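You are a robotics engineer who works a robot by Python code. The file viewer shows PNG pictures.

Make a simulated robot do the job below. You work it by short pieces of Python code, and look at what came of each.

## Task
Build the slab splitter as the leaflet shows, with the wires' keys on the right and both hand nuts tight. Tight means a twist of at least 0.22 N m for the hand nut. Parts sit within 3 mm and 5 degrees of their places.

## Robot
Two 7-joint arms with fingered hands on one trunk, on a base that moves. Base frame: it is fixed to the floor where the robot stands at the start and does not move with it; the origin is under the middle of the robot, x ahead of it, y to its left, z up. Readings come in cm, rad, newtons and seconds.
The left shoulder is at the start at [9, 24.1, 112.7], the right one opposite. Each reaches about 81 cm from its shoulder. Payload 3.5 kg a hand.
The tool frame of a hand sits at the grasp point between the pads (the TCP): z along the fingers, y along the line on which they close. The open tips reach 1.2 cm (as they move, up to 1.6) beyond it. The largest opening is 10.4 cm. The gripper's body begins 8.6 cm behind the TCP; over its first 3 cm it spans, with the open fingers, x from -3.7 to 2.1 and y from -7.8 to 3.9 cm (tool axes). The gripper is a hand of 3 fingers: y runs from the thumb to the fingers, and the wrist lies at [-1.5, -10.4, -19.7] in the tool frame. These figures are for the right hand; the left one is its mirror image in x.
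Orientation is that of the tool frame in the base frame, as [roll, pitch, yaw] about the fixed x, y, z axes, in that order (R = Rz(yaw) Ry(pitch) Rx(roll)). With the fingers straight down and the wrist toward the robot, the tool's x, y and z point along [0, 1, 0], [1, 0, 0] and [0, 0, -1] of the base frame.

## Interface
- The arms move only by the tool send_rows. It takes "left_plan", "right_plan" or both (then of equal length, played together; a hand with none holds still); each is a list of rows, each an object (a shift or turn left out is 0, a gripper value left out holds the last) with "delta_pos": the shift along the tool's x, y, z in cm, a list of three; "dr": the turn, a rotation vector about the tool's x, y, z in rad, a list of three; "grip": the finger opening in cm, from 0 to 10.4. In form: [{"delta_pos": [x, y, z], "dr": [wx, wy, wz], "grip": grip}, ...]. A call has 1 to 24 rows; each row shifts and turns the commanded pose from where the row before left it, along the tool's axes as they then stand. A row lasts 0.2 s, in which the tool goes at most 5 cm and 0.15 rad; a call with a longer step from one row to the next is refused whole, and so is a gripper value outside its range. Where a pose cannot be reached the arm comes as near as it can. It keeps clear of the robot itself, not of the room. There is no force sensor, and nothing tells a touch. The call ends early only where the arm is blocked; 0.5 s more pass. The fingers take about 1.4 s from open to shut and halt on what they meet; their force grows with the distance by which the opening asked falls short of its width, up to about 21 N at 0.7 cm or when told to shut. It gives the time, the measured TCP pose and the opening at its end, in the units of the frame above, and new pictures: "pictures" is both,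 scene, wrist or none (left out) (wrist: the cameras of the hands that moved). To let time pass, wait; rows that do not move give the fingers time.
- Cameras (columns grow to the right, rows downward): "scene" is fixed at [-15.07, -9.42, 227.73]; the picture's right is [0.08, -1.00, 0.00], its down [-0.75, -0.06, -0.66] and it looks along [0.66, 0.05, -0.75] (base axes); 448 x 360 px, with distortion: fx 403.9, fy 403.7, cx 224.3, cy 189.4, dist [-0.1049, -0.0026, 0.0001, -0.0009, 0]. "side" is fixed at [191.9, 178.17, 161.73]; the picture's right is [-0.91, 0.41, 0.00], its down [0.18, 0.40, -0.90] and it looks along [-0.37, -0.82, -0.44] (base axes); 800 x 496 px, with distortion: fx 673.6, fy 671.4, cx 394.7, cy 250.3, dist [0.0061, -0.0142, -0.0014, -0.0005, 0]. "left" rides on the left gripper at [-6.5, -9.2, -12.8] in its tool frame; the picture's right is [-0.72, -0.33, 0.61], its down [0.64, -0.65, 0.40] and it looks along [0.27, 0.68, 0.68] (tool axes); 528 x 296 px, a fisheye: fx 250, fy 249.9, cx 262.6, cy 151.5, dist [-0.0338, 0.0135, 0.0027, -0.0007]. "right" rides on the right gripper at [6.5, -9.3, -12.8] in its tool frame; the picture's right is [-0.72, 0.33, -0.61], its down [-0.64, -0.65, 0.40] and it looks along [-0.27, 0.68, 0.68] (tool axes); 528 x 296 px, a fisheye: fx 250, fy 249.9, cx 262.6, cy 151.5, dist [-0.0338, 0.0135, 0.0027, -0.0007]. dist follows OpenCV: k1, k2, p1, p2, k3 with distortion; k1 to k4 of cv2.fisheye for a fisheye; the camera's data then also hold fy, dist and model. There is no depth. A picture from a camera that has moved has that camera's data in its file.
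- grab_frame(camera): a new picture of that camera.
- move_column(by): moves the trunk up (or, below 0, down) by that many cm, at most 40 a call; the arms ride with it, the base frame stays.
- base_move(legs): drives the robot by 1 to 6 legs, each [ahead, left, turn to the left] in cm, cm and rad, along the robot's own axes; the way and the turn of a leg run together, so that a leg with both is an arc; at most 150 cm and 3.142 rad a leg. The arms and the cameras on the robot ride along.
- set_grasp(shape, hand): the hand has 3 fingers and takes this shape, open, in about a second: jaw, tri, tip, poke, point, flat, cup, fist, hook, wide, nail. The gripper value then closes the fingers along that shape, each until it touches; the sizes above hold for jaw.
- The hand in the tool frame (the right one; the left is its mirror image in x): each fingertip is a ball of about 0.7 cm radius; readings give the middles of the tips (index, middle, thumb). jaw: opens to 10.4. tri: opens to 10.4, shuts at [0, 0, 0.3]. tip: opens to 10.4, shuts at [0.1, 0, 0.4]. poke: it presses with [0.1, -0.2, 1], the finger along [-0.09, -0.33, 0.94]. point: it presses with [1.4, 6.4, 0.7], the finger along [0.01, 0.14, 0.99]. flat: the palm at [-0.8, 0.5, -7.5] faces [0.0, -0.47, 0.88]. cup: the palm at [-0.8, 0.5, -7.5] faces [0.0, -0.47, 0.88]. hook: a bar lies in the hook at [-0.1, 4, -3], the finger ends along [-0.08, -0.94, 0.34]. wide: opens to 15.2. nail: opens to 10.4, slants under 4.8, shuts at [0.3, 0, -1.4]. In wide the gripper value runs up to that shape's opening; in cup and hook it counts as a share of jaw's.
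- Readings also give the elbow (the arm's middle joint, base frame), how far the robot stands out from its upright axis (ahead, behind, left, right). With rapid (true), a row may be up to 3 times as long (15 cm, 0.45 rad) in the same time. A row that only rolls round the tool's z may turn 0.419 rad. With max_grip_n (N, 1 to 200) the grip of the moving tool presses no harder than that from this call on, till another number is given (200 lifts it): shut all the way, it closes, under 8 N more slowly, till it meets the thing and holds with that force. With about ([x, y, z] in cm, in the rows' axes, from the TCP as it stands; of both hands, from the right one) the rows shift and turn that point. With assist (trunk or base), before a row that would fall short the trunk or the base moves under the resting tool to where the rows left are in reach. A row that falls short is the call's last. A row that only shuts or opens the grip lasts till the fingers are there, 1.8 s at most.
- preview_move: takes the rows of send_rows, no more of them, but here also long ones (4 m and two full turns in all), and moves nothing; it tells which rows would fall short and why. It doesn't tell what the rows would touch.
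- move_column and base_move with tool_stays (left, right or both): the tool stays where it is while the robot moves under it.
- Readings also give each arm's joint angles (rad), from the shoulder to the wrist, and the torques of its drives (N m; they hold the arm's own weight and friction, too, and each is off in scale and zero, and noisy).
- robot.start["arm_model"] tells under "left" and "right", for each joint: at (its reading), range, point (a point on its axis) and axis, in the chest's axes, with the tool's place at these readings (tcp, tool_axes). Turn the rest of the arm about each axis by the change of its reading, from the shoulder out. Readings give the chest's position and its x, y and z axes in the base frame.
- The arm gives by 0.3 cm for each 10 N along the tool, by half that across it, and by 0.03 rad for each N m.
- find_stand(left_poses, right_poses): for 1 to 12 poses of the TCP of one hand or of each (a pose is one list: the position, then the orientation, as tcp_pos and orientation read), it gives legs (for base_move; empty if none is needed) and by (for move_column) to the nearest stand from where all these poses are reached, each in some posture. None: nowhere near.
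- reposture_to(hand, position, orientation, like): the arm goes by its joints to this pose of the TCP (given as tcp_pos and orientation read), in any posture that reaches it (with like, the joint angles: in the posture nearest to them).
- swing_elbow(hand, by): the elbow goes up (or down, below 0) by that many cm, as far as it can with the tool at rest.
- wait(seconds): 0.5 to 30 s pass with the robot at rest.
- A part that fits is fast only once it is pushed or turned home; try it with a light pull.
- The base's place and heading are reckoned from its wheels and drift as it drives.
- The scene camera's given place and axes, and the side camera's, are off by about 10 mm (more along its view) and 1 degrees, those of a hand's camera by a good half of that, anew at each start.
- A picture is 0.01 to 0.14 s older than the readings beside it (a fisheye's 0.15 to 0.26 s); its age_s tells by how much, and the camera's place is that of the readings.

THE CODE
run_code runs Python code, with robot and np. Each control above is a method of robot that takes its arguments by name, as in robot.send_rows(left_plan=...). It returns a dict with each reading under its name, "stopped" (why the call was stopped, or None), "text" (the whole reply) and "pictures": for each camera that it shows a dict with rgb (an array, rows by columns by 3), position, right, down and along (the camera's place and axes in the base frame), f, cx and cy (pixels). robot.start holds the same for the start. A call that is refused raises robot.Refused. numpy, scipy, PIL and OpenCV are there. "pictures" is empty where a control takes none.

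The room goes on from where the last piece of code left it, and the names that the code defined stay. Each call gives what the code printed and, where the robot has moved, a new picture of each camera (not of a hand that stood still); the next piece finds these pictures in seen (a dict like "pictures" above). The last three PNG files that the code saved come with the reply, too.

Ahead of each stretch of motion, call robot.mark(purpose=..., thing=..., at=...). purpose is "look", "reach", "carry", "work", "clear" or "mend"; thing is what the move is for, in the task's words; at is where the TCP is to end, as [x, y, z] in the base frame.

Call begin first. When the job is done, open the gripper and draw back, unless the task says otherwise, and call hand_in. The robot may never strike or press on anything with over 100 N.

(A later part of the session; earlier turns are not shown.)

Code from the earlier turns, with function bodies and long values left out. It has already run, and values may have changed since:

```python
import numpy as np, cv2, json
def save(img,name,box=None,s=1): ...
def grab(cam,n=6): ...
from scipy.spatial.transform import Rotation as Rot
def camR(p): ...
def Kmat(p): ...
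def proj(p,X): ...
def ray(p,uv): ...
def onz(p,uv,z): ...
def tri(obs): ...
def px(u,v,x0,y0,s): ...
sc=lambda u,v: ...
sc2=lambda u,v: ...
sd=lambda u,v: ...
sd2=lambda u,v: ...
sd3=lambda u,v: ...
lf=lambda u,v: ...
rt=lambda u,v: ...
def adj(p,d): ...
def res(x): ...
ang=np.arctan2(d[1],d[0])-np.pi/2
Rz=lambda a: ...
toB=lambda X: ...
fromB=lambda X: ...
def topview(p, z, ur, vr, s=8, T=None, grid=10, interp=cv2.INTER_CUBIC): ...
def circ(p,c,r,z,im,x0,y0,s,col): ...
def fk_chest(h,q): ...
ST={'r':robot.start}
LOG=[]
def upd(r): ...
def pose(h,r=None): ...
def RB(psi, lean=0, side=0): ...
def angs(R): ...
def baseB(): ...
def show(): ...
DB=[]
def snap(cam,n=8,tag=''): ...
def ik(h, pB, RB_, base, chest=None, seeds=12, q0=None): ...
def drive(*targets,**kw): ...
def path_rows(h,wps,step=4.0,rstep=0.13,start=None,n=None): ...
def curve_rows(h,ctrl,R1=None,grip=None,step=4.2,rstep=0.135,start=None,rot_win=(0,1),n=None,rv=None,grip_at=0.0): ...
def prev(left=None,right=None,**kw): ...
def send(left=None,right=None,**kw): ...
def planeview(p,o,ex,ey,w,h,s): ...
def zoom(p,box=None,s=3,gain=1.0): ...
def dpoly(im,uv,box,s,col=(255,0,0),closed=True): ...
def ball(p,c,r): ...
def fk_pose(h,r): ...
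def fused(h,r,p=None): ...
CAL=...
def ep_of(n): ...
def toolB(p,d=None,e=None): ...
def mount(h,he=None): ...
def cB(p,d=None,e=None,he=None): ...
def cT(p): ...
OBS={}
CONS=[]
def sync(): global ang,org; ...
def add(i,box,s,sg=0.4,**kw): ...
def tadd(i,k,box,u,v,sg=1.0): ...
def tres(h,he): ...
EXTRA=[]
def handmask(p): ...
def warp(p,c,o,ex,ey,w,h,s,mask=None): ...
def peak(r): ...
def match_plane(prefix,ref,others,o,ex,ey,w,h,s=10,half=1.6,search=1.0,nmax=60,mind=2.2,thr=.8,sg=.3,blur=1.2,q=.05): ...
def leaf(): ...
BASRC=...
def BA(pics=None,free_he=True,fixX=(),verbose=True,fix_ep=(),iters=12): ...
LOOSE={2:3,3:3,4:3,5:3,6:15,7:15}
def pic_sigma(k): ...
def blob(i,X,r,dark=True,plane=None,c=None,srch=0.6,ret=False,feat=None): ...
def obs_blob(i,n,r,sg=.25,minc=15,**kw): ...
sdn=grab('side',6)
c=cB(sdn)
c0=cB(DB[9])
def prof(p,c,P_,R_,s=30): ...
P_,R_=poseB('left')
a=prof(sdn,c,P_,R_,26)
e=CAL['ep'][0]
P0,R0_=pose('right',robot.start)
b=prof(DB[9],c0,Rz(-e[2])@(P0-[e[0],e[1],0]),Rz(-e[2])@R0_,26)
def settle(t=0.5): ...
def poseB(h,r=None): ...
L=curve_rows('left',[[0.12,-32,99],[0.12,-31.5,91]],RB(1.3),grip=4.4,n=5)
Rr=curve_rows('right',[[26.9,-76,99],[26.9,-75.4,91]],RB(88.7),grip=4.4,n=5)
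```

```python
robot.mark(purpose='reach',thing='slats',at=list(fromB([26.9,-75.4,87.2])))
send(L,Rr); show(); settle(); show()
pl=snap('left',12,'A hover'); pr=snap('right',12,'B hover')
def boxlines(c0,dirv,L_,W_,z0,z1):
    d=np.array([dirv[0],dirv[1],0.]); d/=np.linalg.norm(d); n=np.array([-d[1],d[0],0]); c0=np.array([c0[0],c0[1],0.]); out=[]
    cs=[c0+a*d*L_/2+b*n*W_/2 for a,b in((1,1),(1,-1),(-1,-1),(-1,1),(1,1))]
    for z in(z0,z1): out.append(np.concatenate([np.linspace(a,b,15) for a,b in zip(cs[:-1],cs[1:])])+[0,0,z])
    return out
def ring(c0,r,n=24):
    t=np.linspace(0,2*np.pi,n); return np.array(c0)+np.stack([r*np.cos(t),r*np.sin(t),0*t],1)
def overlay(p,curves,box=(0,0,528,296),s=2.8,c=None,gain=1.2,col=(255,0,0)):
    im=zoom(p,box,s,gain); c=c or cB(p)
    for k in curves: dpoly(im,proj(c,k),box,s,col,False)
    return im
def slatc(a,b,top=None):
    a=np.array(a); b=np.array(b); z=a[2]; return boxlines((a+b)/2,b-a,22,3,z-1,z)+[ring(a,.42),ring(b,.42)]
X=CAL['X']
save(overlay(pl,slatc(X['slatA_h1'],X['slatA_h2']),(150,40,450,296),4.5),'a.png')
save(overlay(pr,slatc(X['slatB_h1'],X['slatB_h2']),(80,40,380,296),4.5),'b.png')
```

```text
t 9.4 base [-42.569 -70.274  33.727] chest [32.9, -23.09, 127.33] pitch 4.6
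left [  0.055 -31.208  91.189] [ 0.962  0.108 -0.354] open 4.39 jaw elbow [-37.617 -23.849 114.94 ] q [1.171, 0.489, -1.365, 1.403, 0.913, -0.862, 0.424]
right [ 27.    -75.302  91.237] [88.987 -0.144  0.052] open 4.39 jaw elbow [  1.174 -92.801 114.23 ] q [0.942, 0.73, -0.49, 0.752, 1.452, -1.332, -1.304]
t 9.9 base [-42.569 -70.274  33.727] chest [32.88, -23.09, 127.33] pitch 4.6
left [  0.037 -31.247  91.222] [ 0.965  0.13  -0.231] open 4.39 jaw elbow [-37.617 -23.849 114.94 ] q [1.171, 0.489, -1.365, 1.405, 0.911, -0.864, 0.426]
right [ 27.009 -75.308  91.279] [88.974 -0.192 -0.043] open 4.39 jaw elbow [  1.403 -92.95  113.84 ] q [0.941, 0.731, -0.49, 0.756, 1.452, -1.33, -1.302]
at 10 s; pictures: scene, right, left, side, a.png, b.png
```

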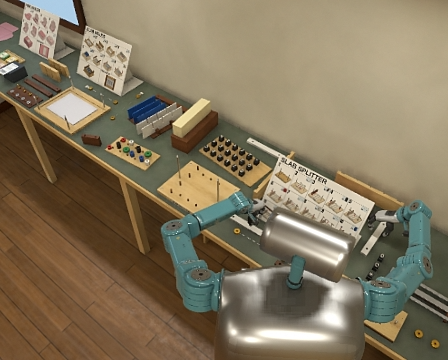

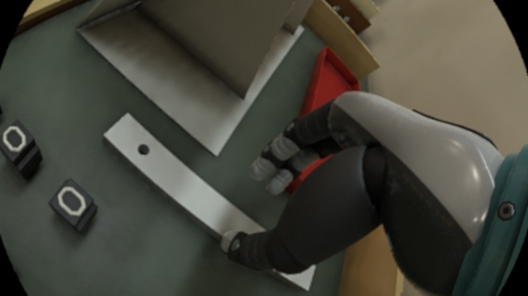

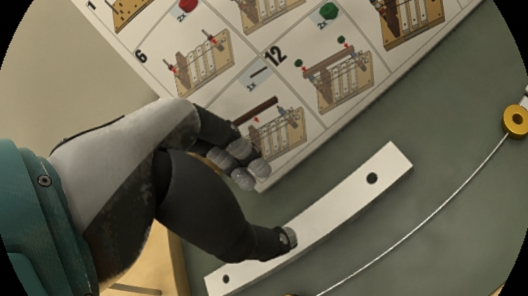

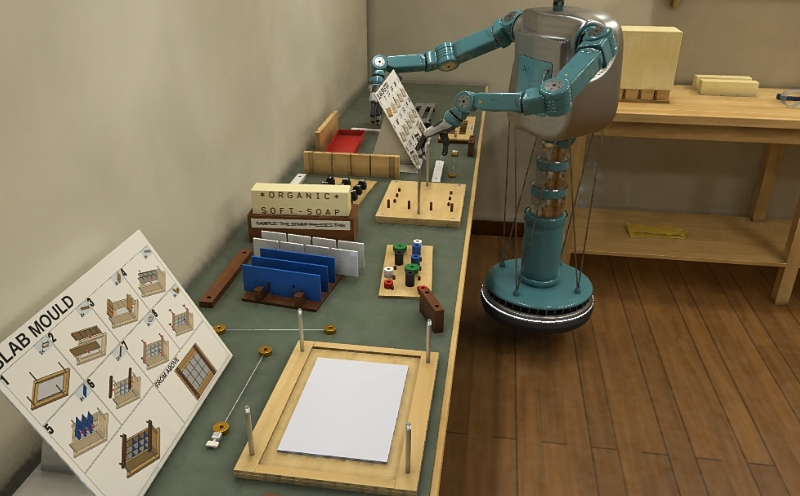

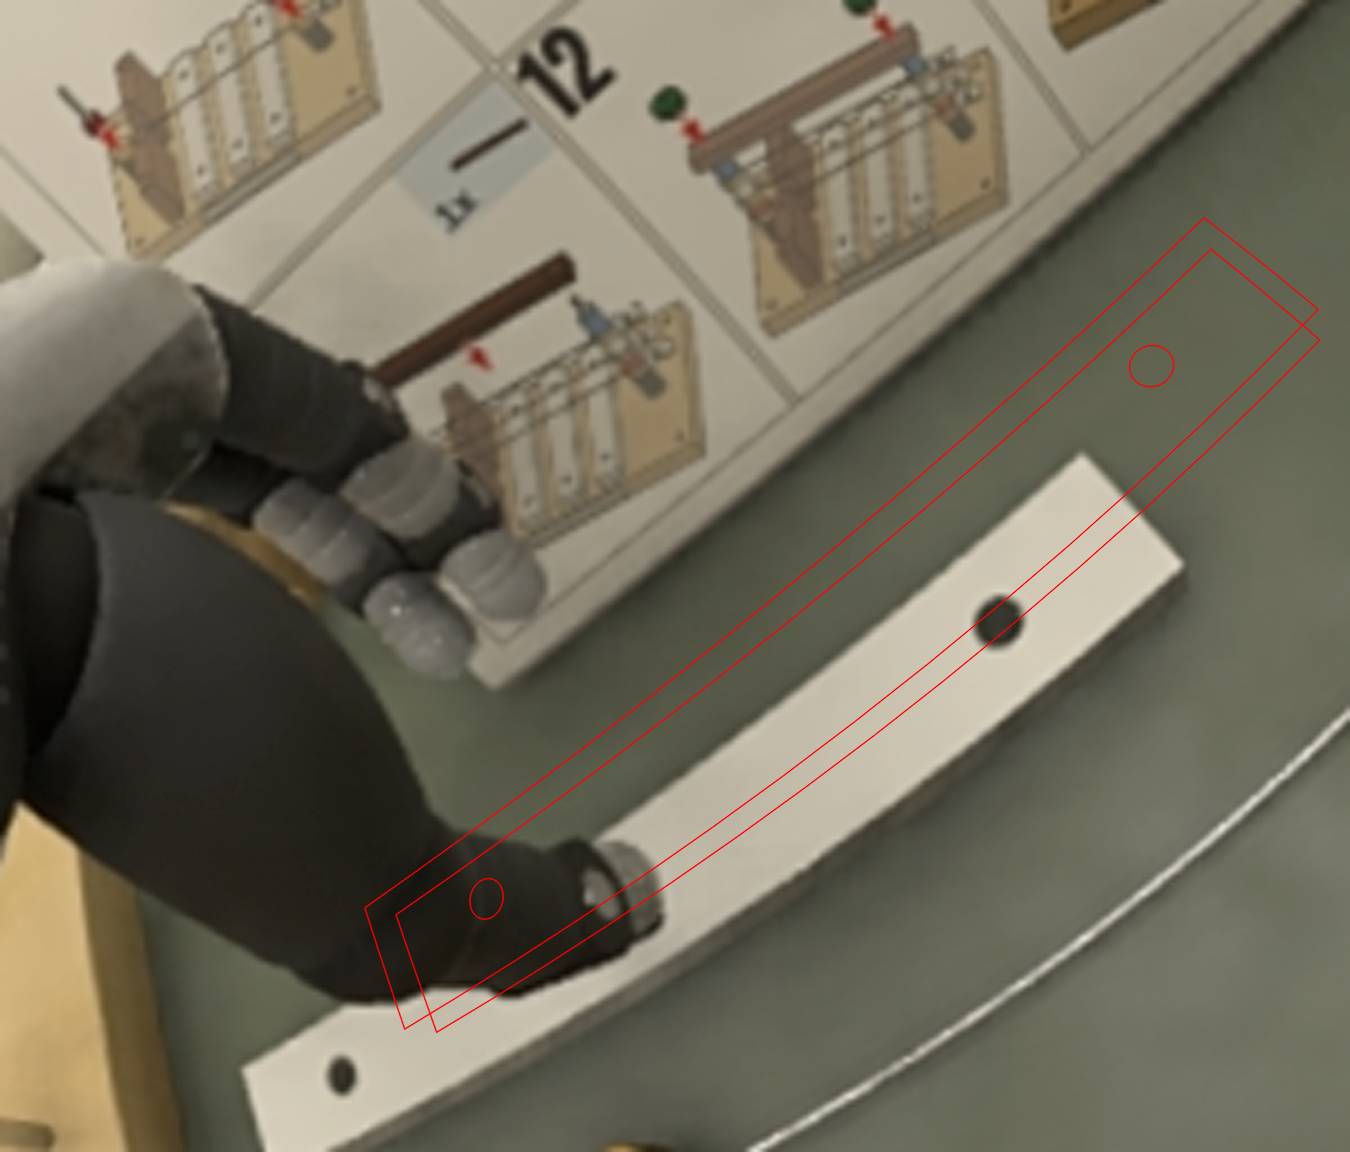

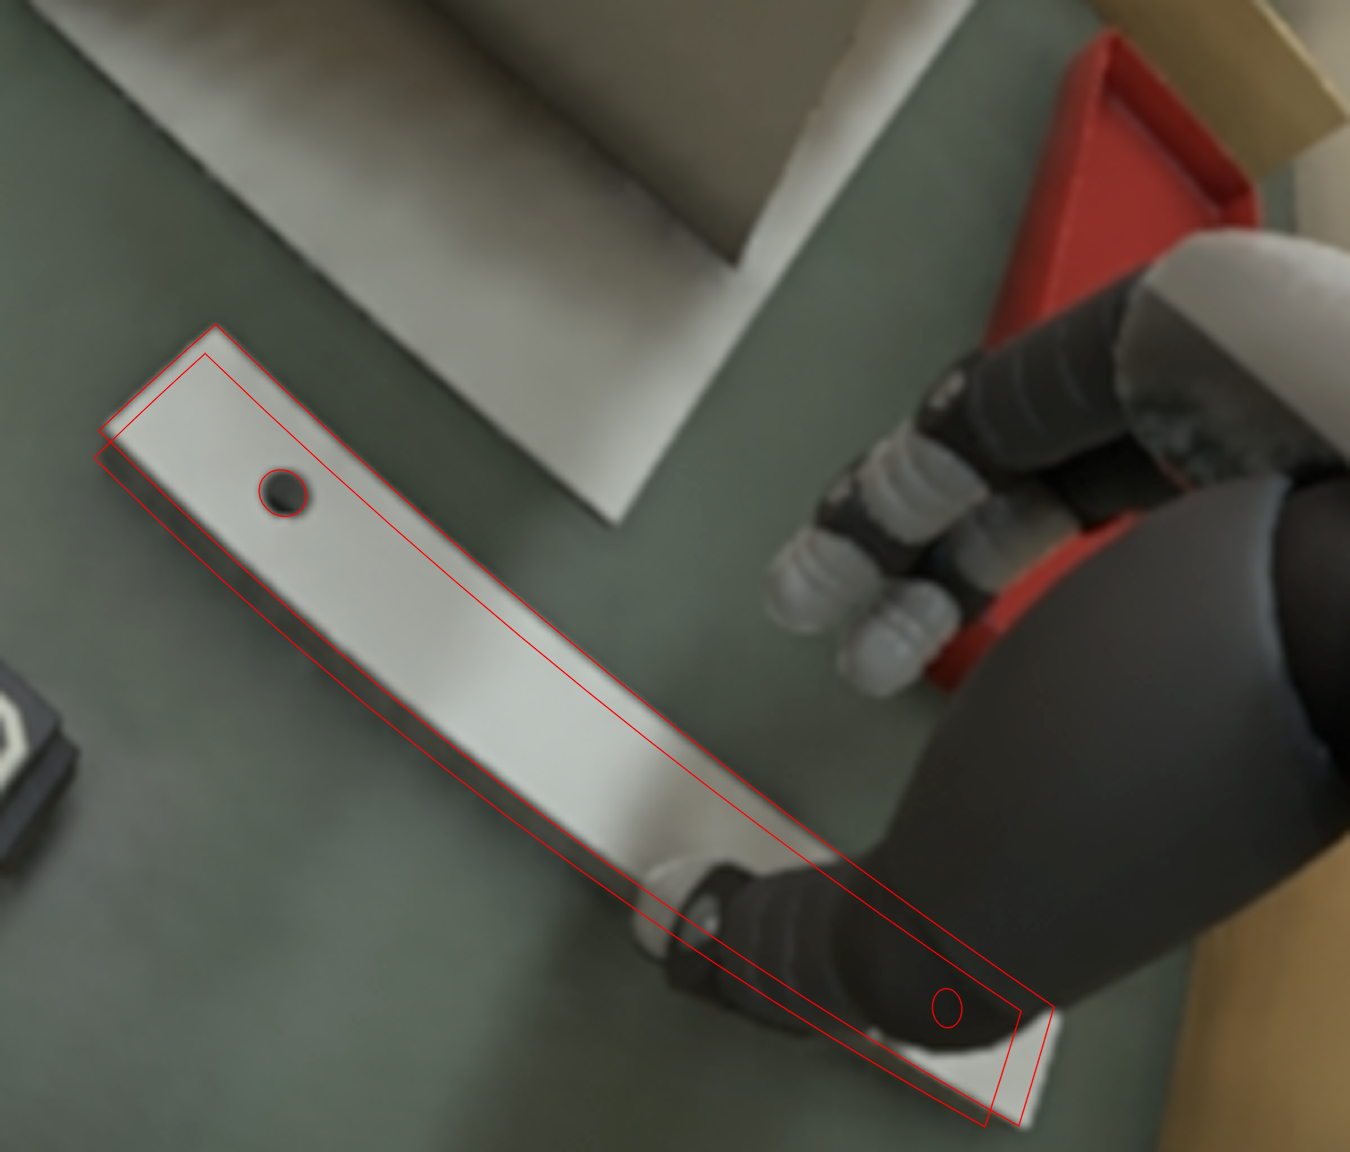

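```python
s2=grab('side',6); s2['cam']='side'; sc_=grab('scene',6); sc_['cam']='scene'
box=(390,110,490,230)
save(np.hstack([zoom(sdn,box,7),zoom(s2,box,7)]),'a.png')
box=(200,170,310,290)
save(np.hstack([zoom(DB[8],box,6.5),zoom(sc_,box,6.5)]),'b.png')
X=CAL['X']
save(overlay(pl,slatc(X['slatA_h1'],X['slatA_h2'])+[ring(X['eyeA_L'],1.3),ring(X['eyeA_R'],1.3),np.linspace(X['eyeA_L'],X['eyeA_R'],20),np.linspace(X['leaf_BL'],X['leaf_BR'],20),np.linspace(X['brd_BR'],X['brd_FR'],20)]),'c.png')
c=cB(pl); print(onz(c,[px(342,1075,150,40,4.5),px(998,621,150,40,4.5)],87.17))
print(LOG[-2]['text'])
```

```text
[[ -1.802 -21.982  87.17 ]
 [ -1.452 -37.972  87.17 ]]
time_s: 9.4
left_tcp_pos: [87.21, -13.94, 91.16]
left_orientation: [3.141, 0.007, 1.005]
left_opening: 4.39
left_shape: jaw
left_fingertips: [[-0.66, 2.9, 0.4], [1.12, 2.94, 0.28], [-0.02, -3.0, 0.3]]
left_joint angles: [1.171, 0.489, -1.365, 1.403, 0.913, -0.862, 0.424]
left_joint torques: [16.57, 1.83, 6.05, 1.65, -0.09, 0.38, 0.1]
left_elbow: [59.84, 12.94, 114.94]
right_tcp_pos: [85.46, -65.63, 91.27]
right_orientation: [-3.139, -0.001, 2.541]
right_opening: 4.39
right_shape: jaw
right_fingertips: [[0.62, 2.93, 0.37], [-1.11, 2.89, 0.43], [0.03, -2.95, 0.33]]
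right_joint angles: [0.942, 0.73, -0.49, 0.752, 1.452, -1.332, -1.304]
right_joint torques: [11.4, 4.81, 3.06, 2.6, 0.37, 0.27, 0.0]
right_elbow: [54.29, -65.98, 114.23]
left joints allow a turn about the tool's z of: [1.047, -1.92]
right joints allow a turn about the tool's z of: [3.142, -0.175]
trunk travel left (down, up): [-36.7, 38.7]
robot x, y, heading: [30.16, -23.1, 0.006]
stands out: [63.8, 24.0, 42.8, 57.9]
chest position: [32.9, -23.09, 127.33]
chest axes: [[0.9968, 0.0046, -0.08], [-0.0047, 1.0, 0.0], [0.08, 0.0004, 0.9968]]
at 10 s; pictures: a.png, b.png, c.png
```

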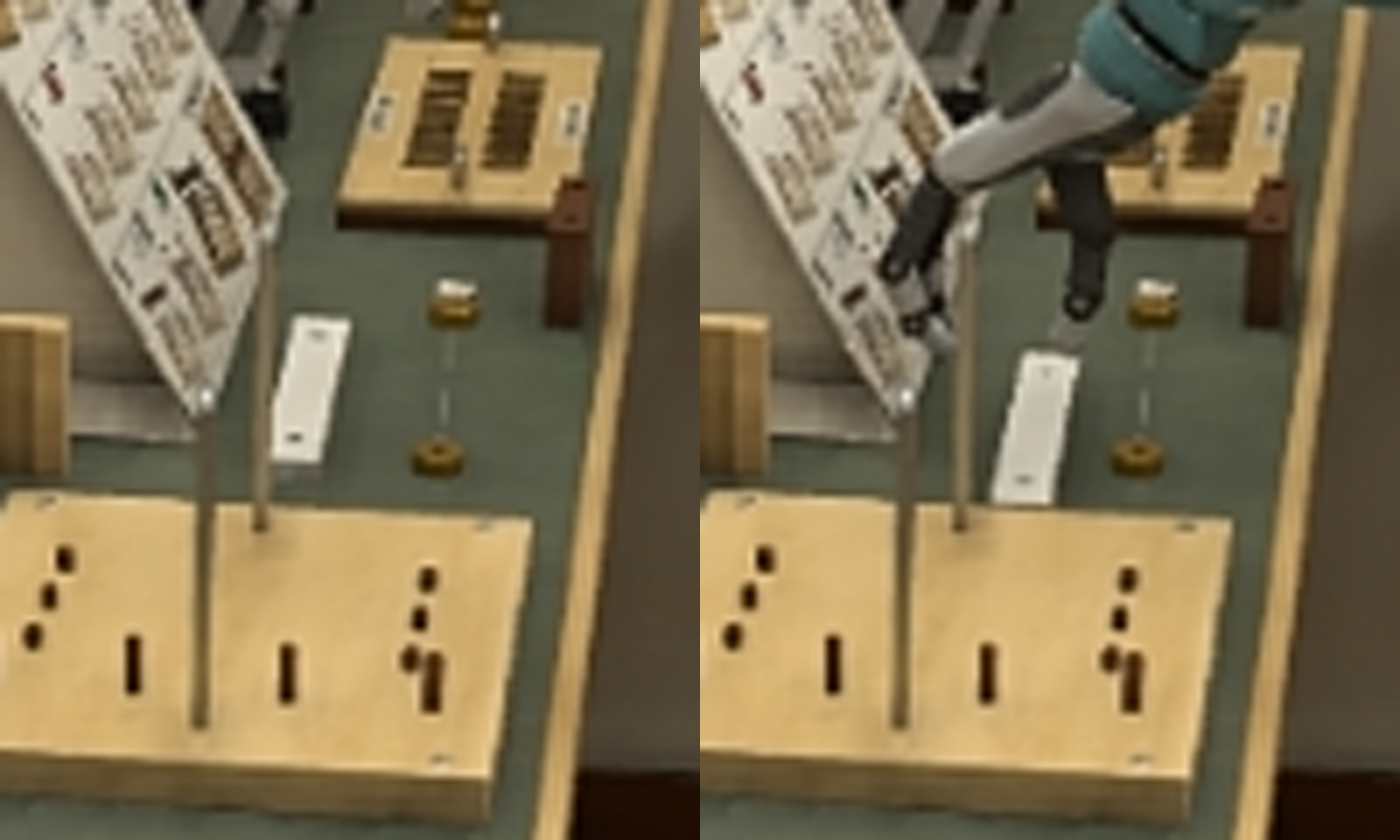

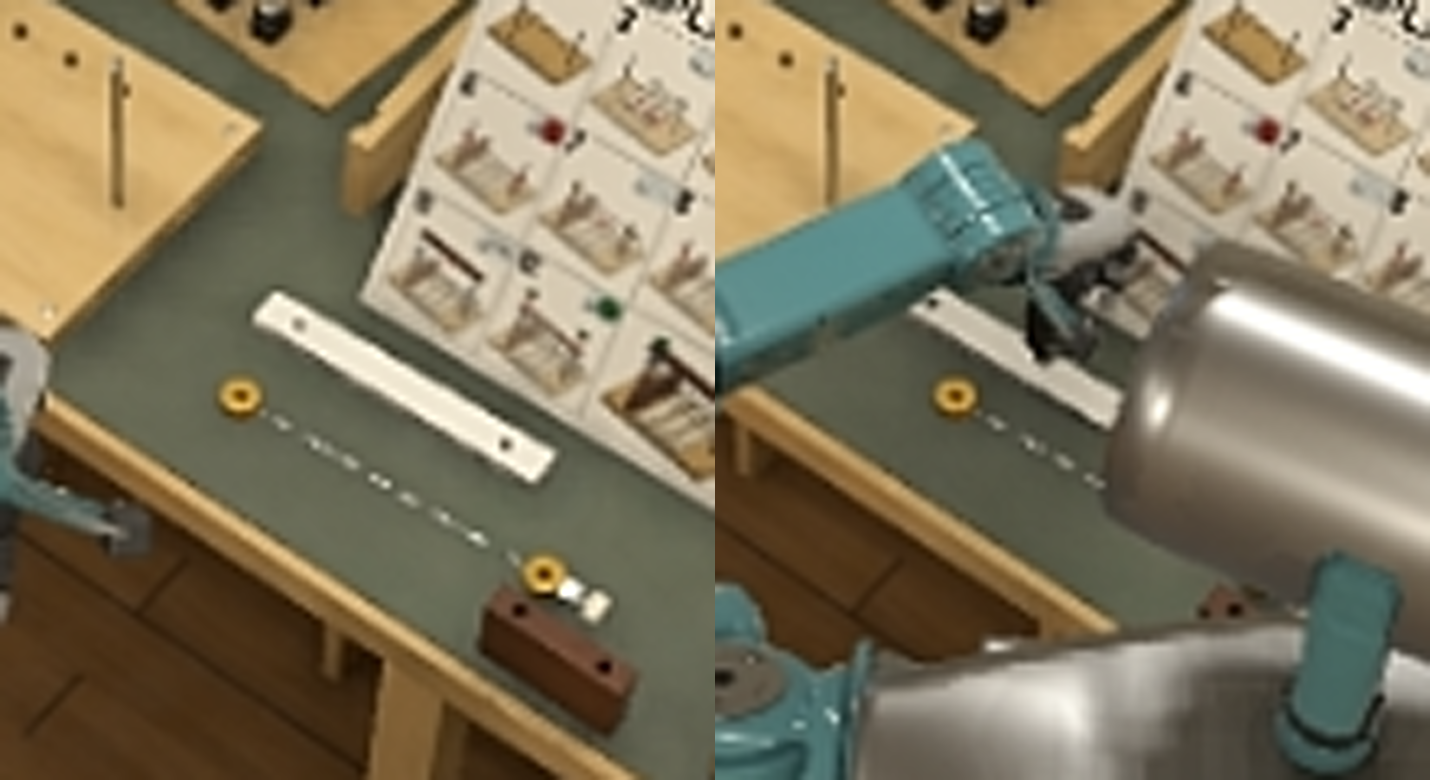

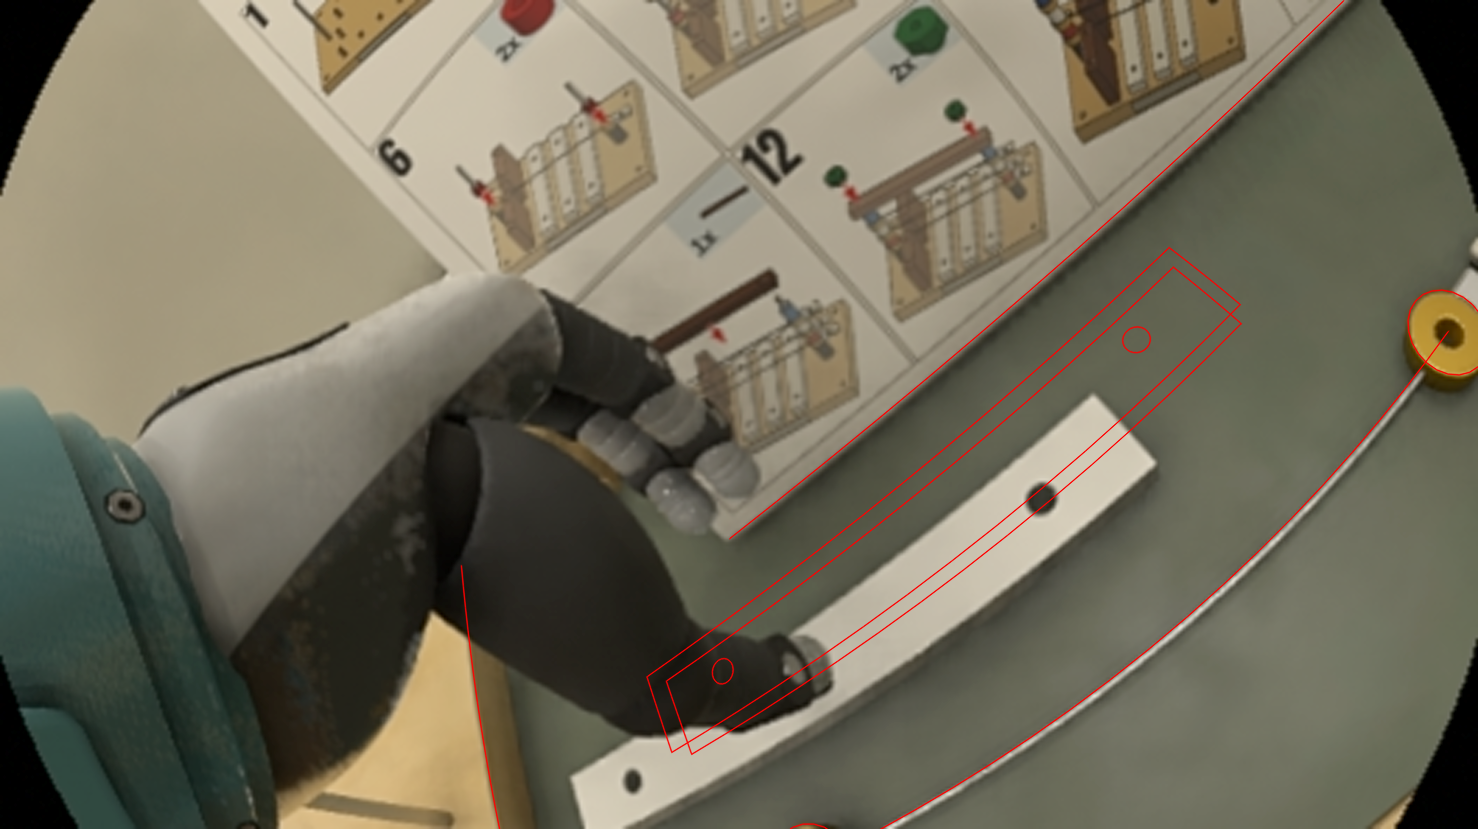

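```python
CAL['X']['slatA2_h1']=np.array([-1.8,-21.98,87.17]); CAL['X']['slatA2_h2']=np.array([-1.45,-37.97,87.17])
print(obs_blob(12,'slatA2_h1',.42),obs_blob(12,'slatA2_h2',.42),obs_blob(12,'eyeA_R',.42,srch=.3),obs_blob(13,'slatB_h1',.42))
CONS.append((['slatA_h1','slatA2_h1','slatA2_h2'],lambda X:(X[1:,2]-X[0,2])/.01))
for a in ['slatA','slatA2','slatB','slatC']: CONS.append(([a+'_h1',a+'_h2'],lambda X:(np.linalg.norm(X[0]-X[1])-16)/.02))
add(13,(80,40),4.5,foot=(616,525))
add(12,(150,40),4.5,leaf_BL=(493,690))
match_plane('lg',12,[10,4,5],*leaf(),thr=.8,blur=1.5,search=.6,nmax=40,half=1.3)
BA(verbose=4)
X=CAL['X']
for n in CAL['X']:
    if n.startswith(('slat','eyeA','brd')): print(n,CAL['X'][n],BA.sd.get(('X',n)))
save(overlay(pl,slatc(X['slatA2_h1'],X['slatA2_h2']),(300,120,440,260),8,gain=1.6),'a.png')
save(zoom(pl,(280,130,430,280),8,1.8),'b.png')
```

```text
None (array([ -1.468, -37.967,  87.17 ]), np.float32(0.45239303), np.float32(153.30574)) (array([ -6.113, -50.13 ,  86.937]), np.float32(0.47123888), np.float32(85.72804)) (array([ 18.972, -75.135,  87.166]), np.float32(0.44847795), np.float32(110.20111))
lg {10: 11, 4: 17, 5: 16}
('he', 'left') [-0.1088, -0.0506, -0.5848, 0.0083, -0.0075, -0.0059] sd [0.064, 0.0599, 0.0495, 0.0015, 0.0014, 0.0019]
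('he', 'right') [-0.2929, 0.6181, 0.1302, 0.0013, -0.0055, -0.0095] sd [0.0626, 0.0574, 0.0717, 0.0015, 0.0015, 0.0019]
('ep', 0) [104.5663, 11.5654, -0.586] sd [0.1188, 0.1076, 0.0037]
('ep', 1) [104.3492, 12.1702, -0.5821] sd [0.1281, 0.0765, 0.0037]
pic 10 left leaflet b 56 med 0.05 [-0.008  0.02   0.001  0.     0.     0.001] []
pic 11 right slatB hi b 12 med 0.19 [ 0.007  0.008  0.003 -0.    -0.     0.   ] []
pic 12 left A hover 20 med 0.04 [ 0.018 -0.016 -0.001 -0.    -0.     0.   ] []
pic 13 right B hover 2 med 0.11 [-0.024 -0.005 -0.004 -0.     0.     0.   ] []
eyeA_L [ -6.884 -27.15   86.917] [0.126 0.052 0.049]
eyeA_R [ -6.054 -50.142  86.927] [0.183 0.038 0.045]
brd_FL [-12.004  14.771  88.13 ] [0.114 0.183 0.089]
brd_BL [11.93  14.771 88.13 ] [0.109 0.183 0.089]
brd_BR [ 11.932 -15.026  88.129] [0.108 0.1   0.088]
brd_FR [-12.006 -15.027  88.128] [0.114 0.101 0.089]
slatA_h1 [  0.017 -26.949  87.17 ] [0.126 0.041 0.01 ]
slatA_h2 [  0.394 -42.946  87.169] [0.164 0.04  0.027]
slatC_h1 [42.721  0.051 87.169] [0.2   0.195 0.029]
slatC_h2 [ 42.769 -15.95   87.167] [0.2   0.195 0.029]
slatB_h1 [ 18.938 -75.149  87.164] [0.26  0.091 0.029]
slatB_h2 [ 34.934 -75.514  87.168] [0.262 0.148 0.029]
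slatA2_h1 [ -1.8  -21.98  87.17] None
slatA2_h2 [ -1.422 -37.976  87.17 ] [0.152 0.02  0.014]
at 10 s; pictures: a.png, b.png
```

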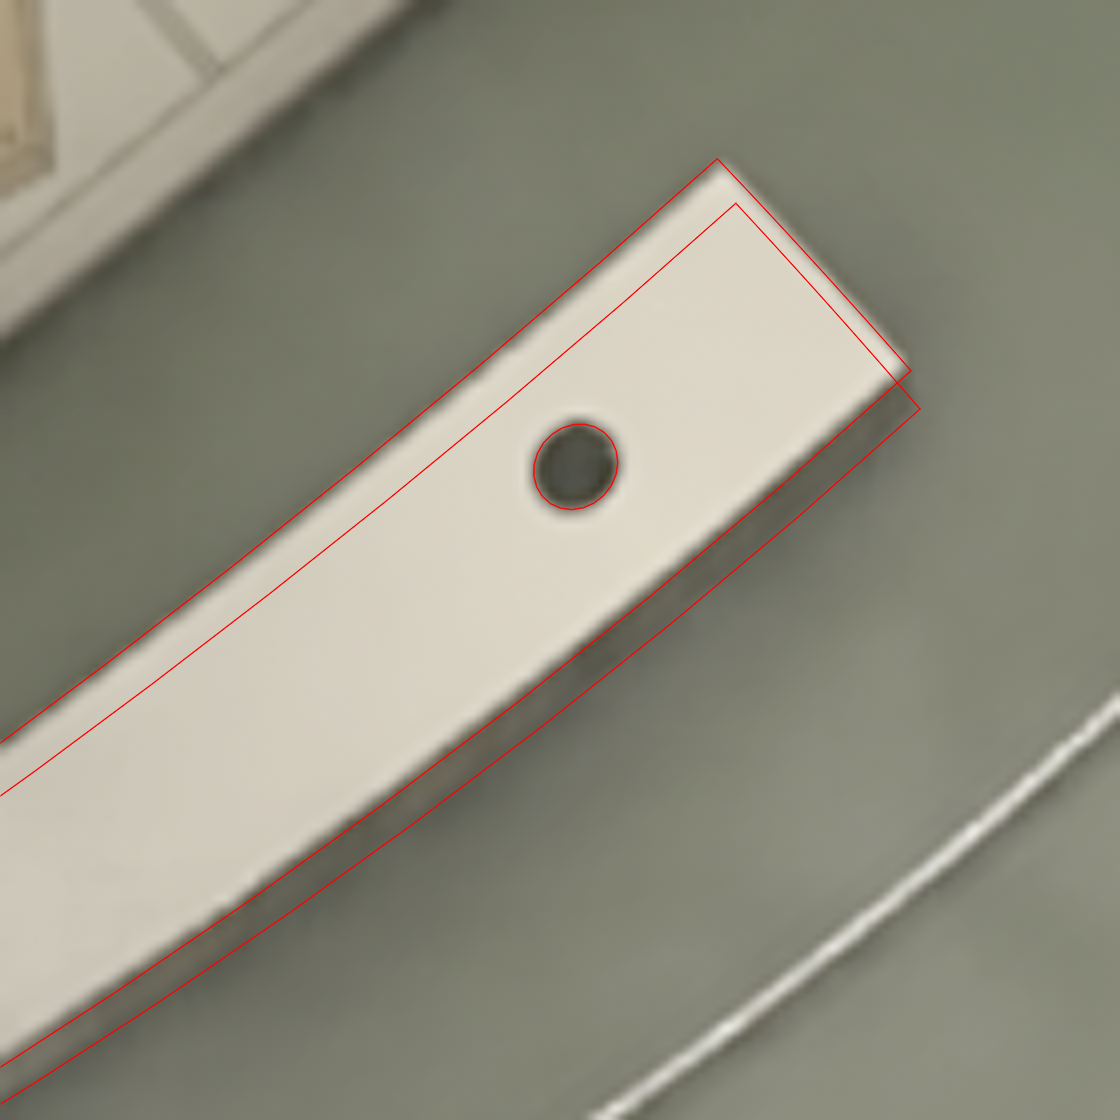

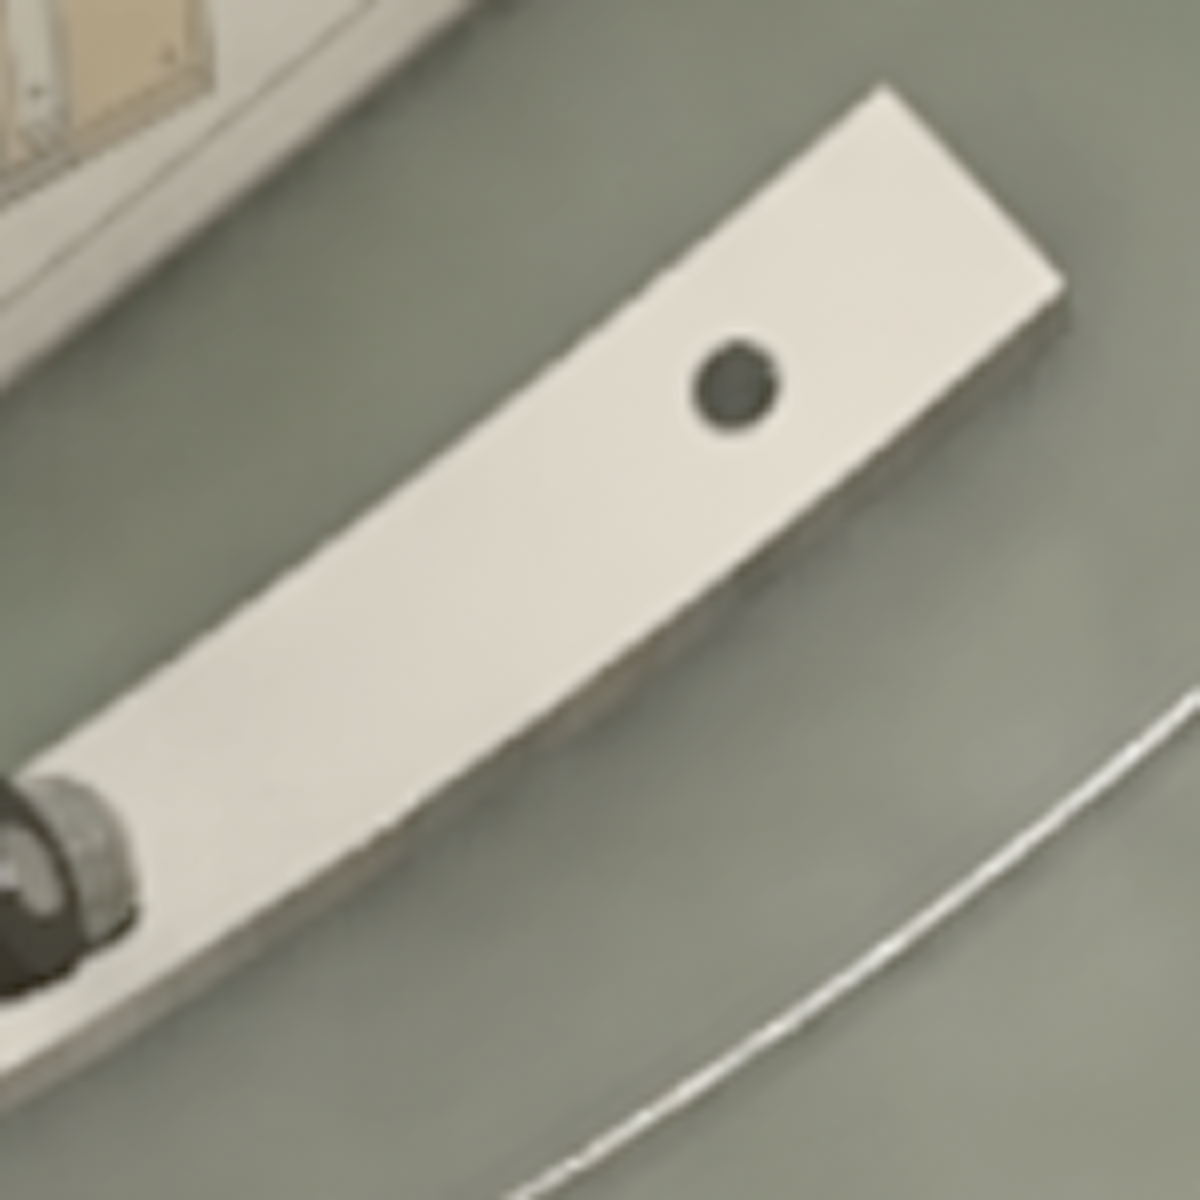

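```python
Pt=blob(12,CAL['X']['slatA2_h1'],.42,ret=True); OBS[12,'slatA2_h1']=(proj(cB(DB[12]),Pt[0])[0],.3)
BA(verbose=False); X=CAL['X']
for n in ['slatA2_h1','slatA2_h2','slatB_h1','slatB_h2','eyeA_L']: print(n,X[n],BA.sd['X',n])
CMD={h:poseB(h) for h in('left','right')}   # integrated commands (bench frame), only to watch tracking errors
def integ(h,rows):
    p,R=CMD[h]
    for w in rows: p=p+R@w.get('delta_pos',[0,0,0]); R=R@Rot.from_rotvec(w.get('dr',[0,0,0])).as_matrix()
    CMD[h]=(p,R)
def go(left=None,right=None,wait=True,**kw):
    r=send(left,right,**kw); st=r.get('stopped')
    if st: print(r['text'])
    if wait: settle()
    for h,w in(('left',left),('right',right)):
        if w:
            integ(h,w); p,R=poseB(h)
            print(h,p,angs(R).round(2),'open',ST['r'][h+'_opening'],'| err',p-CMD[h][0],np.degrees(Rot.from_matrix(R@CMD[h][1].T).as_rotvec()).round(2),'elb',toB(ST['r'][h+'_elbow']).round(0))
    return st
a,b=X['slatA2_h1'],X['slatA2_h2']; d=(a-b)/16; gA=(a+b)/2+3.9*d+[0.1,0,0]; psA=np.degrees(np.arctan2(d[1],d[0]))-90
a,b=X['slatB_h1'],X['slatB_h2']; d=(b-a)/16; gB=(a+b)/2; psB=np.degrees(np.arctan2(d[1],d[0]))+90
zt=gA[2]; print(gA,psA,gB,psB)
L=curve_rows('left',[[gA[0],gA[1],zt+4],[gA[0],gA[1],zt+3],[gA[0],gA[1],zt+1.0]],RB(psA),grip=4.05,step=2,n=5)
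Rr=curve_rows('right',[[gB[0],gB[1],zt+3],[gB[0],gB[1],zt+1.0]],RB(psB),n=5)
robot.mark(purpose='reach',thing='slats',at=list(fromB([gA[0],gA[1],zt+.2])))
go(L,Rr)
pl=snap('left',8,'A low'); pr=snap('right',8,'B low')
save(np.hstack([overlay(pl,slatc(X['slatA2_h1'],X['slatA2_h2']),(190,60,430,296),3.2),overlay(pr,slatc(X['slatB_h1'],X['slatB_h2']),(100,60,340,296),3.2)]),'a.png')
```

```text
slatA2_h1 [ -1.769 -22.012  87.149] [0.124 0.133 0.079]
slatA2_h2 [ -1.424 -38.009  87.149] [0.153 0.132 0.08 ]
slatB_h1 [ 18.935 -75.18   87.145] [0.26  0.158 0.08 ]
slatB_h2 [ 34.932 -75.548  87.149] [0.262 0.194 0.08 ]
eyeA_L [ -6.889 -27.18   86.9  ] [0.127 0.132 0.083]
[ -1.581 -26.111  87.149] 1.2335534869025082 [ 26.934 -75.364  87.147] 88.68104813989093
left [ -1.569 -26.127  88.142] [ 1.48 -0.21  0.03] open 4.15 | err [ 0.012 -0.016 -0.007] [0.02 0.21 0.25] elb [-39. -23. 114.]
right [ 26.916 -75.411  87.948] [88.43 -0.07 -0.02] open 4.39 | err [-0.018 -0.047 -0.201] [-0.07 -0.01 -0.25] elb [  1. -92. 113.]
at 12 s; pictures: scene, right, left, side, a.png
```

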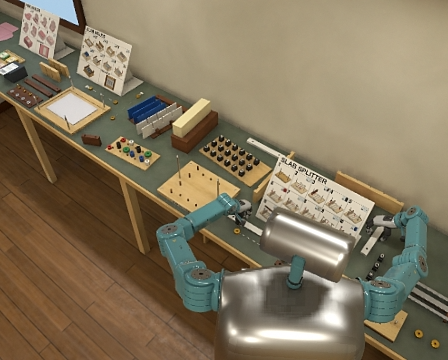

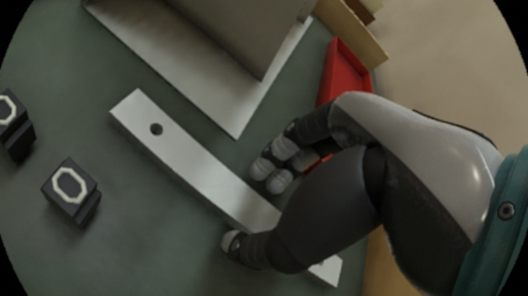

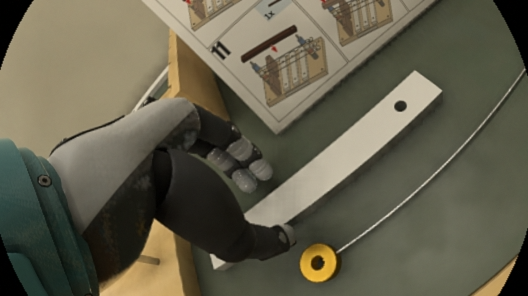

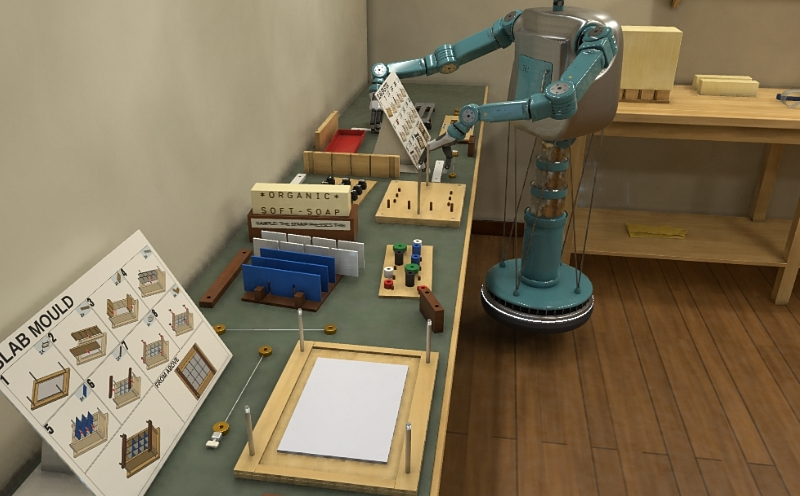

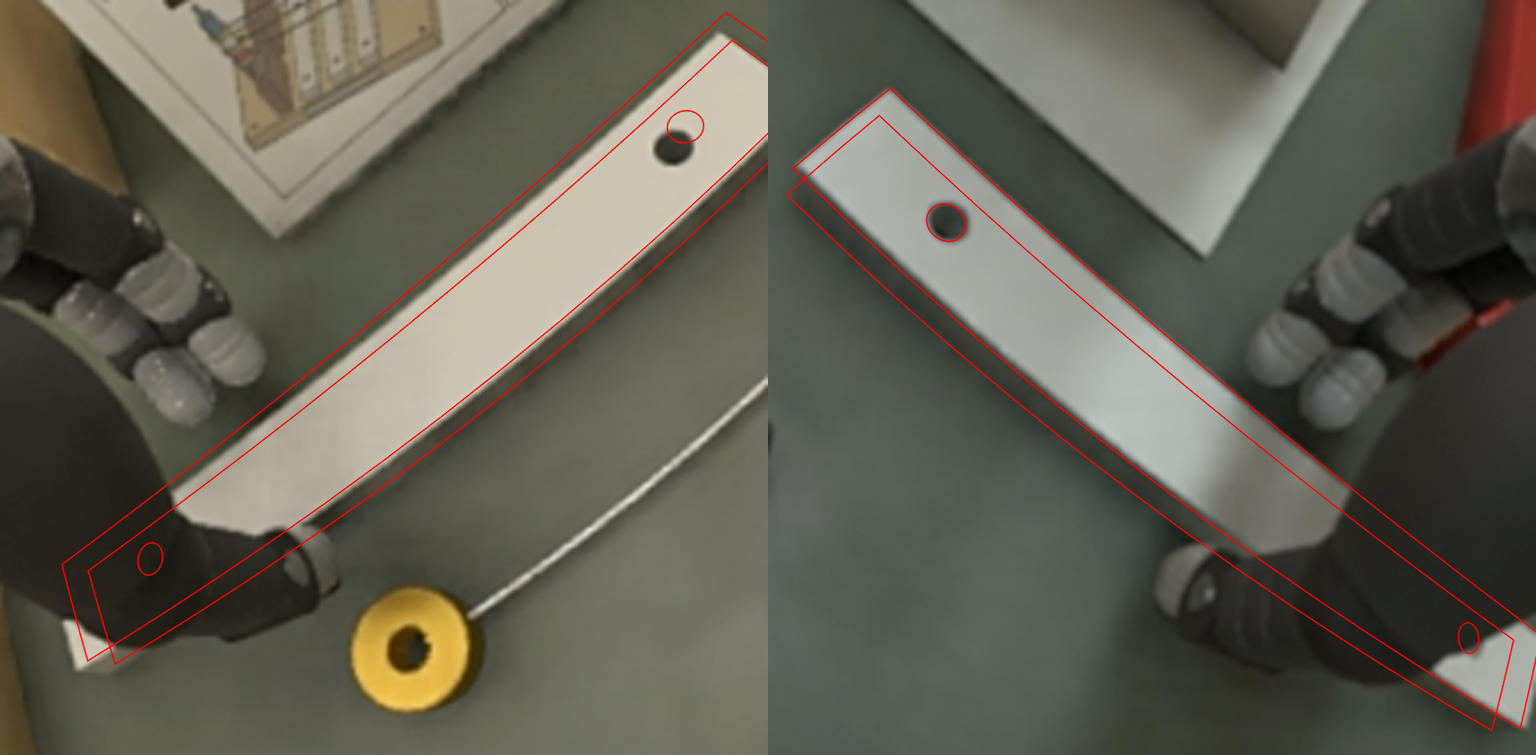

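```python
print(blob(14,X['eyeA_L'],.42,ret=True,srch=.3),X['eyeA_L'])
print(blob(14,X['slatA2_h2']+[-.2,.6,0],.42,ret=True),X['slatA2_h2'])
print(blob(15,X['slatB_h1'],.42,ret=True),X['slatB_h1'])
c=cB(pl); print(onz(c,[px(719,33,190,60,3.2),px(75,668,190,60,3.2),px(65,622,190,60,3.2)],X['slatA2_h2'][2]))
Z=X['eyeA_L'][2]
save(overlay(pl,[ring(X['eyeA_L'],1.3),ring(X['eyeA_L'],.42),ring(X['eyeA_L']-[0,0,.8],1.3)],(260,210,380,296),10,gain=1.4),'a.png')
save(zoom(pl,(260,210,380,296),10,1.6),'b.png')
```

```text
(array([ -6.877, -27.127,  86.9  ]), np.float32(0.48402184), np.float32(119.74753), np.uint8(1)) [ -6.889 -27.18   86.9  ]
(array([ -1.625, -37.456,  87.149]), np.float32(0.45388365), np.float32(147.56079), np.uint8(1)) [ -1.424 -38.009  87.149]
(array([ 18.964, -75.125,  87.145]), np.float32(0.4506793), np.float32(111.42906), np.uint8(1)) [ 18.935 -75.18   87.145]
[[ -0.181 -40.399  87.149]
 [ -3.347 -18.533  87.149]
 [ -1.978 -18.589  87.149]]
at 12 s; pictures: a.png, b.png
```

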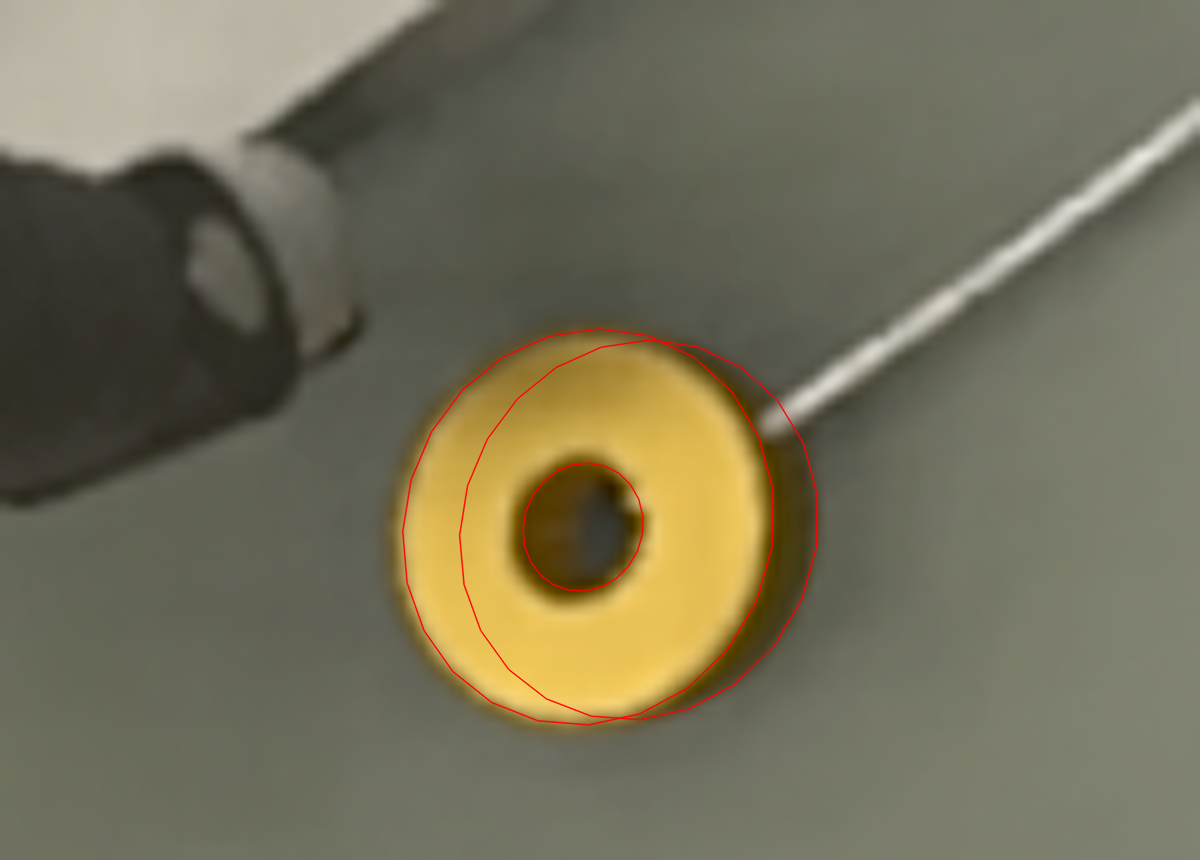

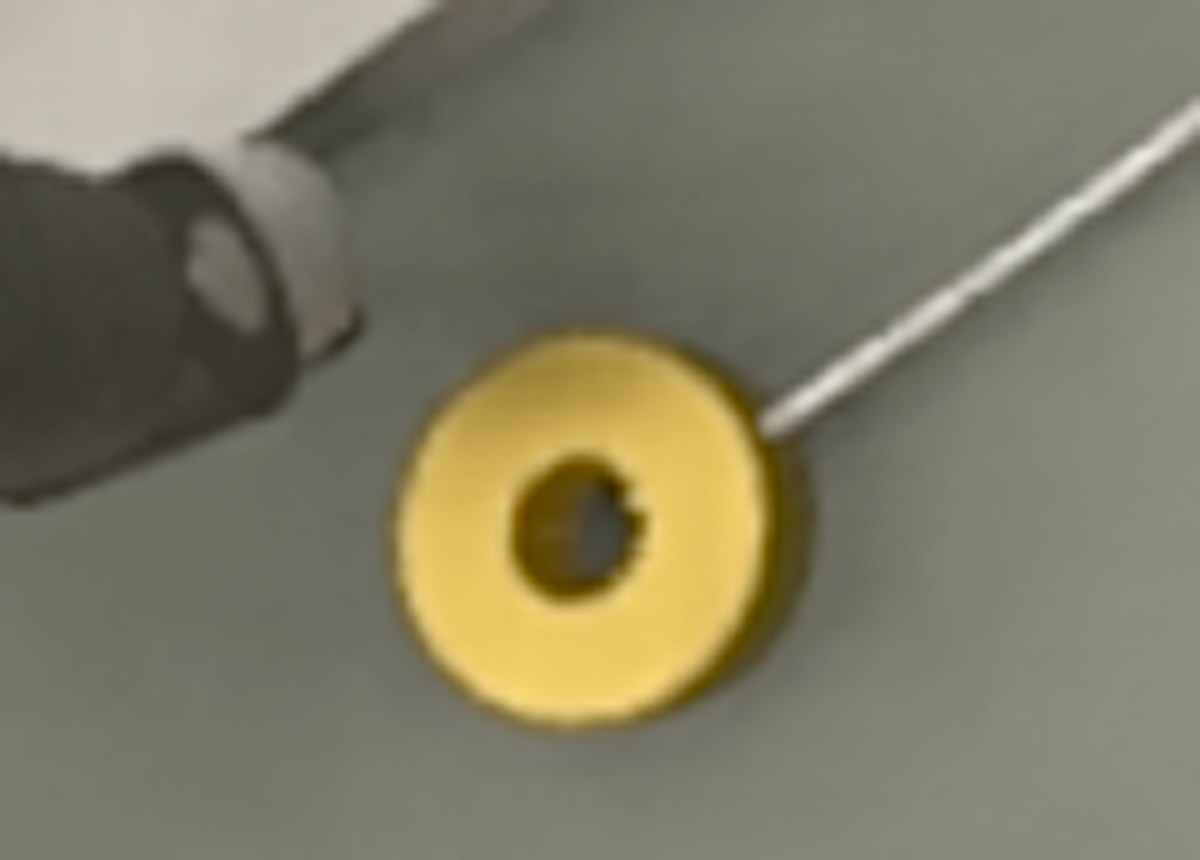

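```python
OBS[14,'eyeA_L']=(blob(14,X['eyeA_L'],.45,srch=.3),.25); obs_blob(15,'slatB_h1',.45)
def line(h,p1,R1=None,n=1,grip=None,step=4.5,start=None): return curve_rows(h,[p1],R1,grip=grip,n=n,step=step,start=start)
L=line('left',[-1.85,-25.7,87.15],RB(1.25),n=3); Rr=line('right',[26.95,-75.33,87.15],RB(88.7),n=3)
go(L,Rr)
print(ST['r']['left_fingertips'],ST['r']['right_fingertips'])
```

```text
left [ -1.819 -25.753  87.196] [ 0.94 -0.09  0.01] open 4.15 | err [ 0.038 -0.07   0.04 ] [ 0.03  0.3  -0.06] elb [-40. -24. 114.]
right [ 26.924 -75.255  87.233] [88.93  0.25  0.29] open 4.4 | err [-0.043  0.027 -0.118] [ 0.18  0.27 -0.02] elb [  2. -90. 114.]
[[-0.64, 2.68, 0.41], [1.11, 2.8, 0.34], [0.01, -2.76, 0.36]] [[0.62, 2.93, 0.37], [-1.11, 2.89, 0.43], [0.03, -2.95, 0.33]]
at 13 s; pictures: scene, right, left, side
```

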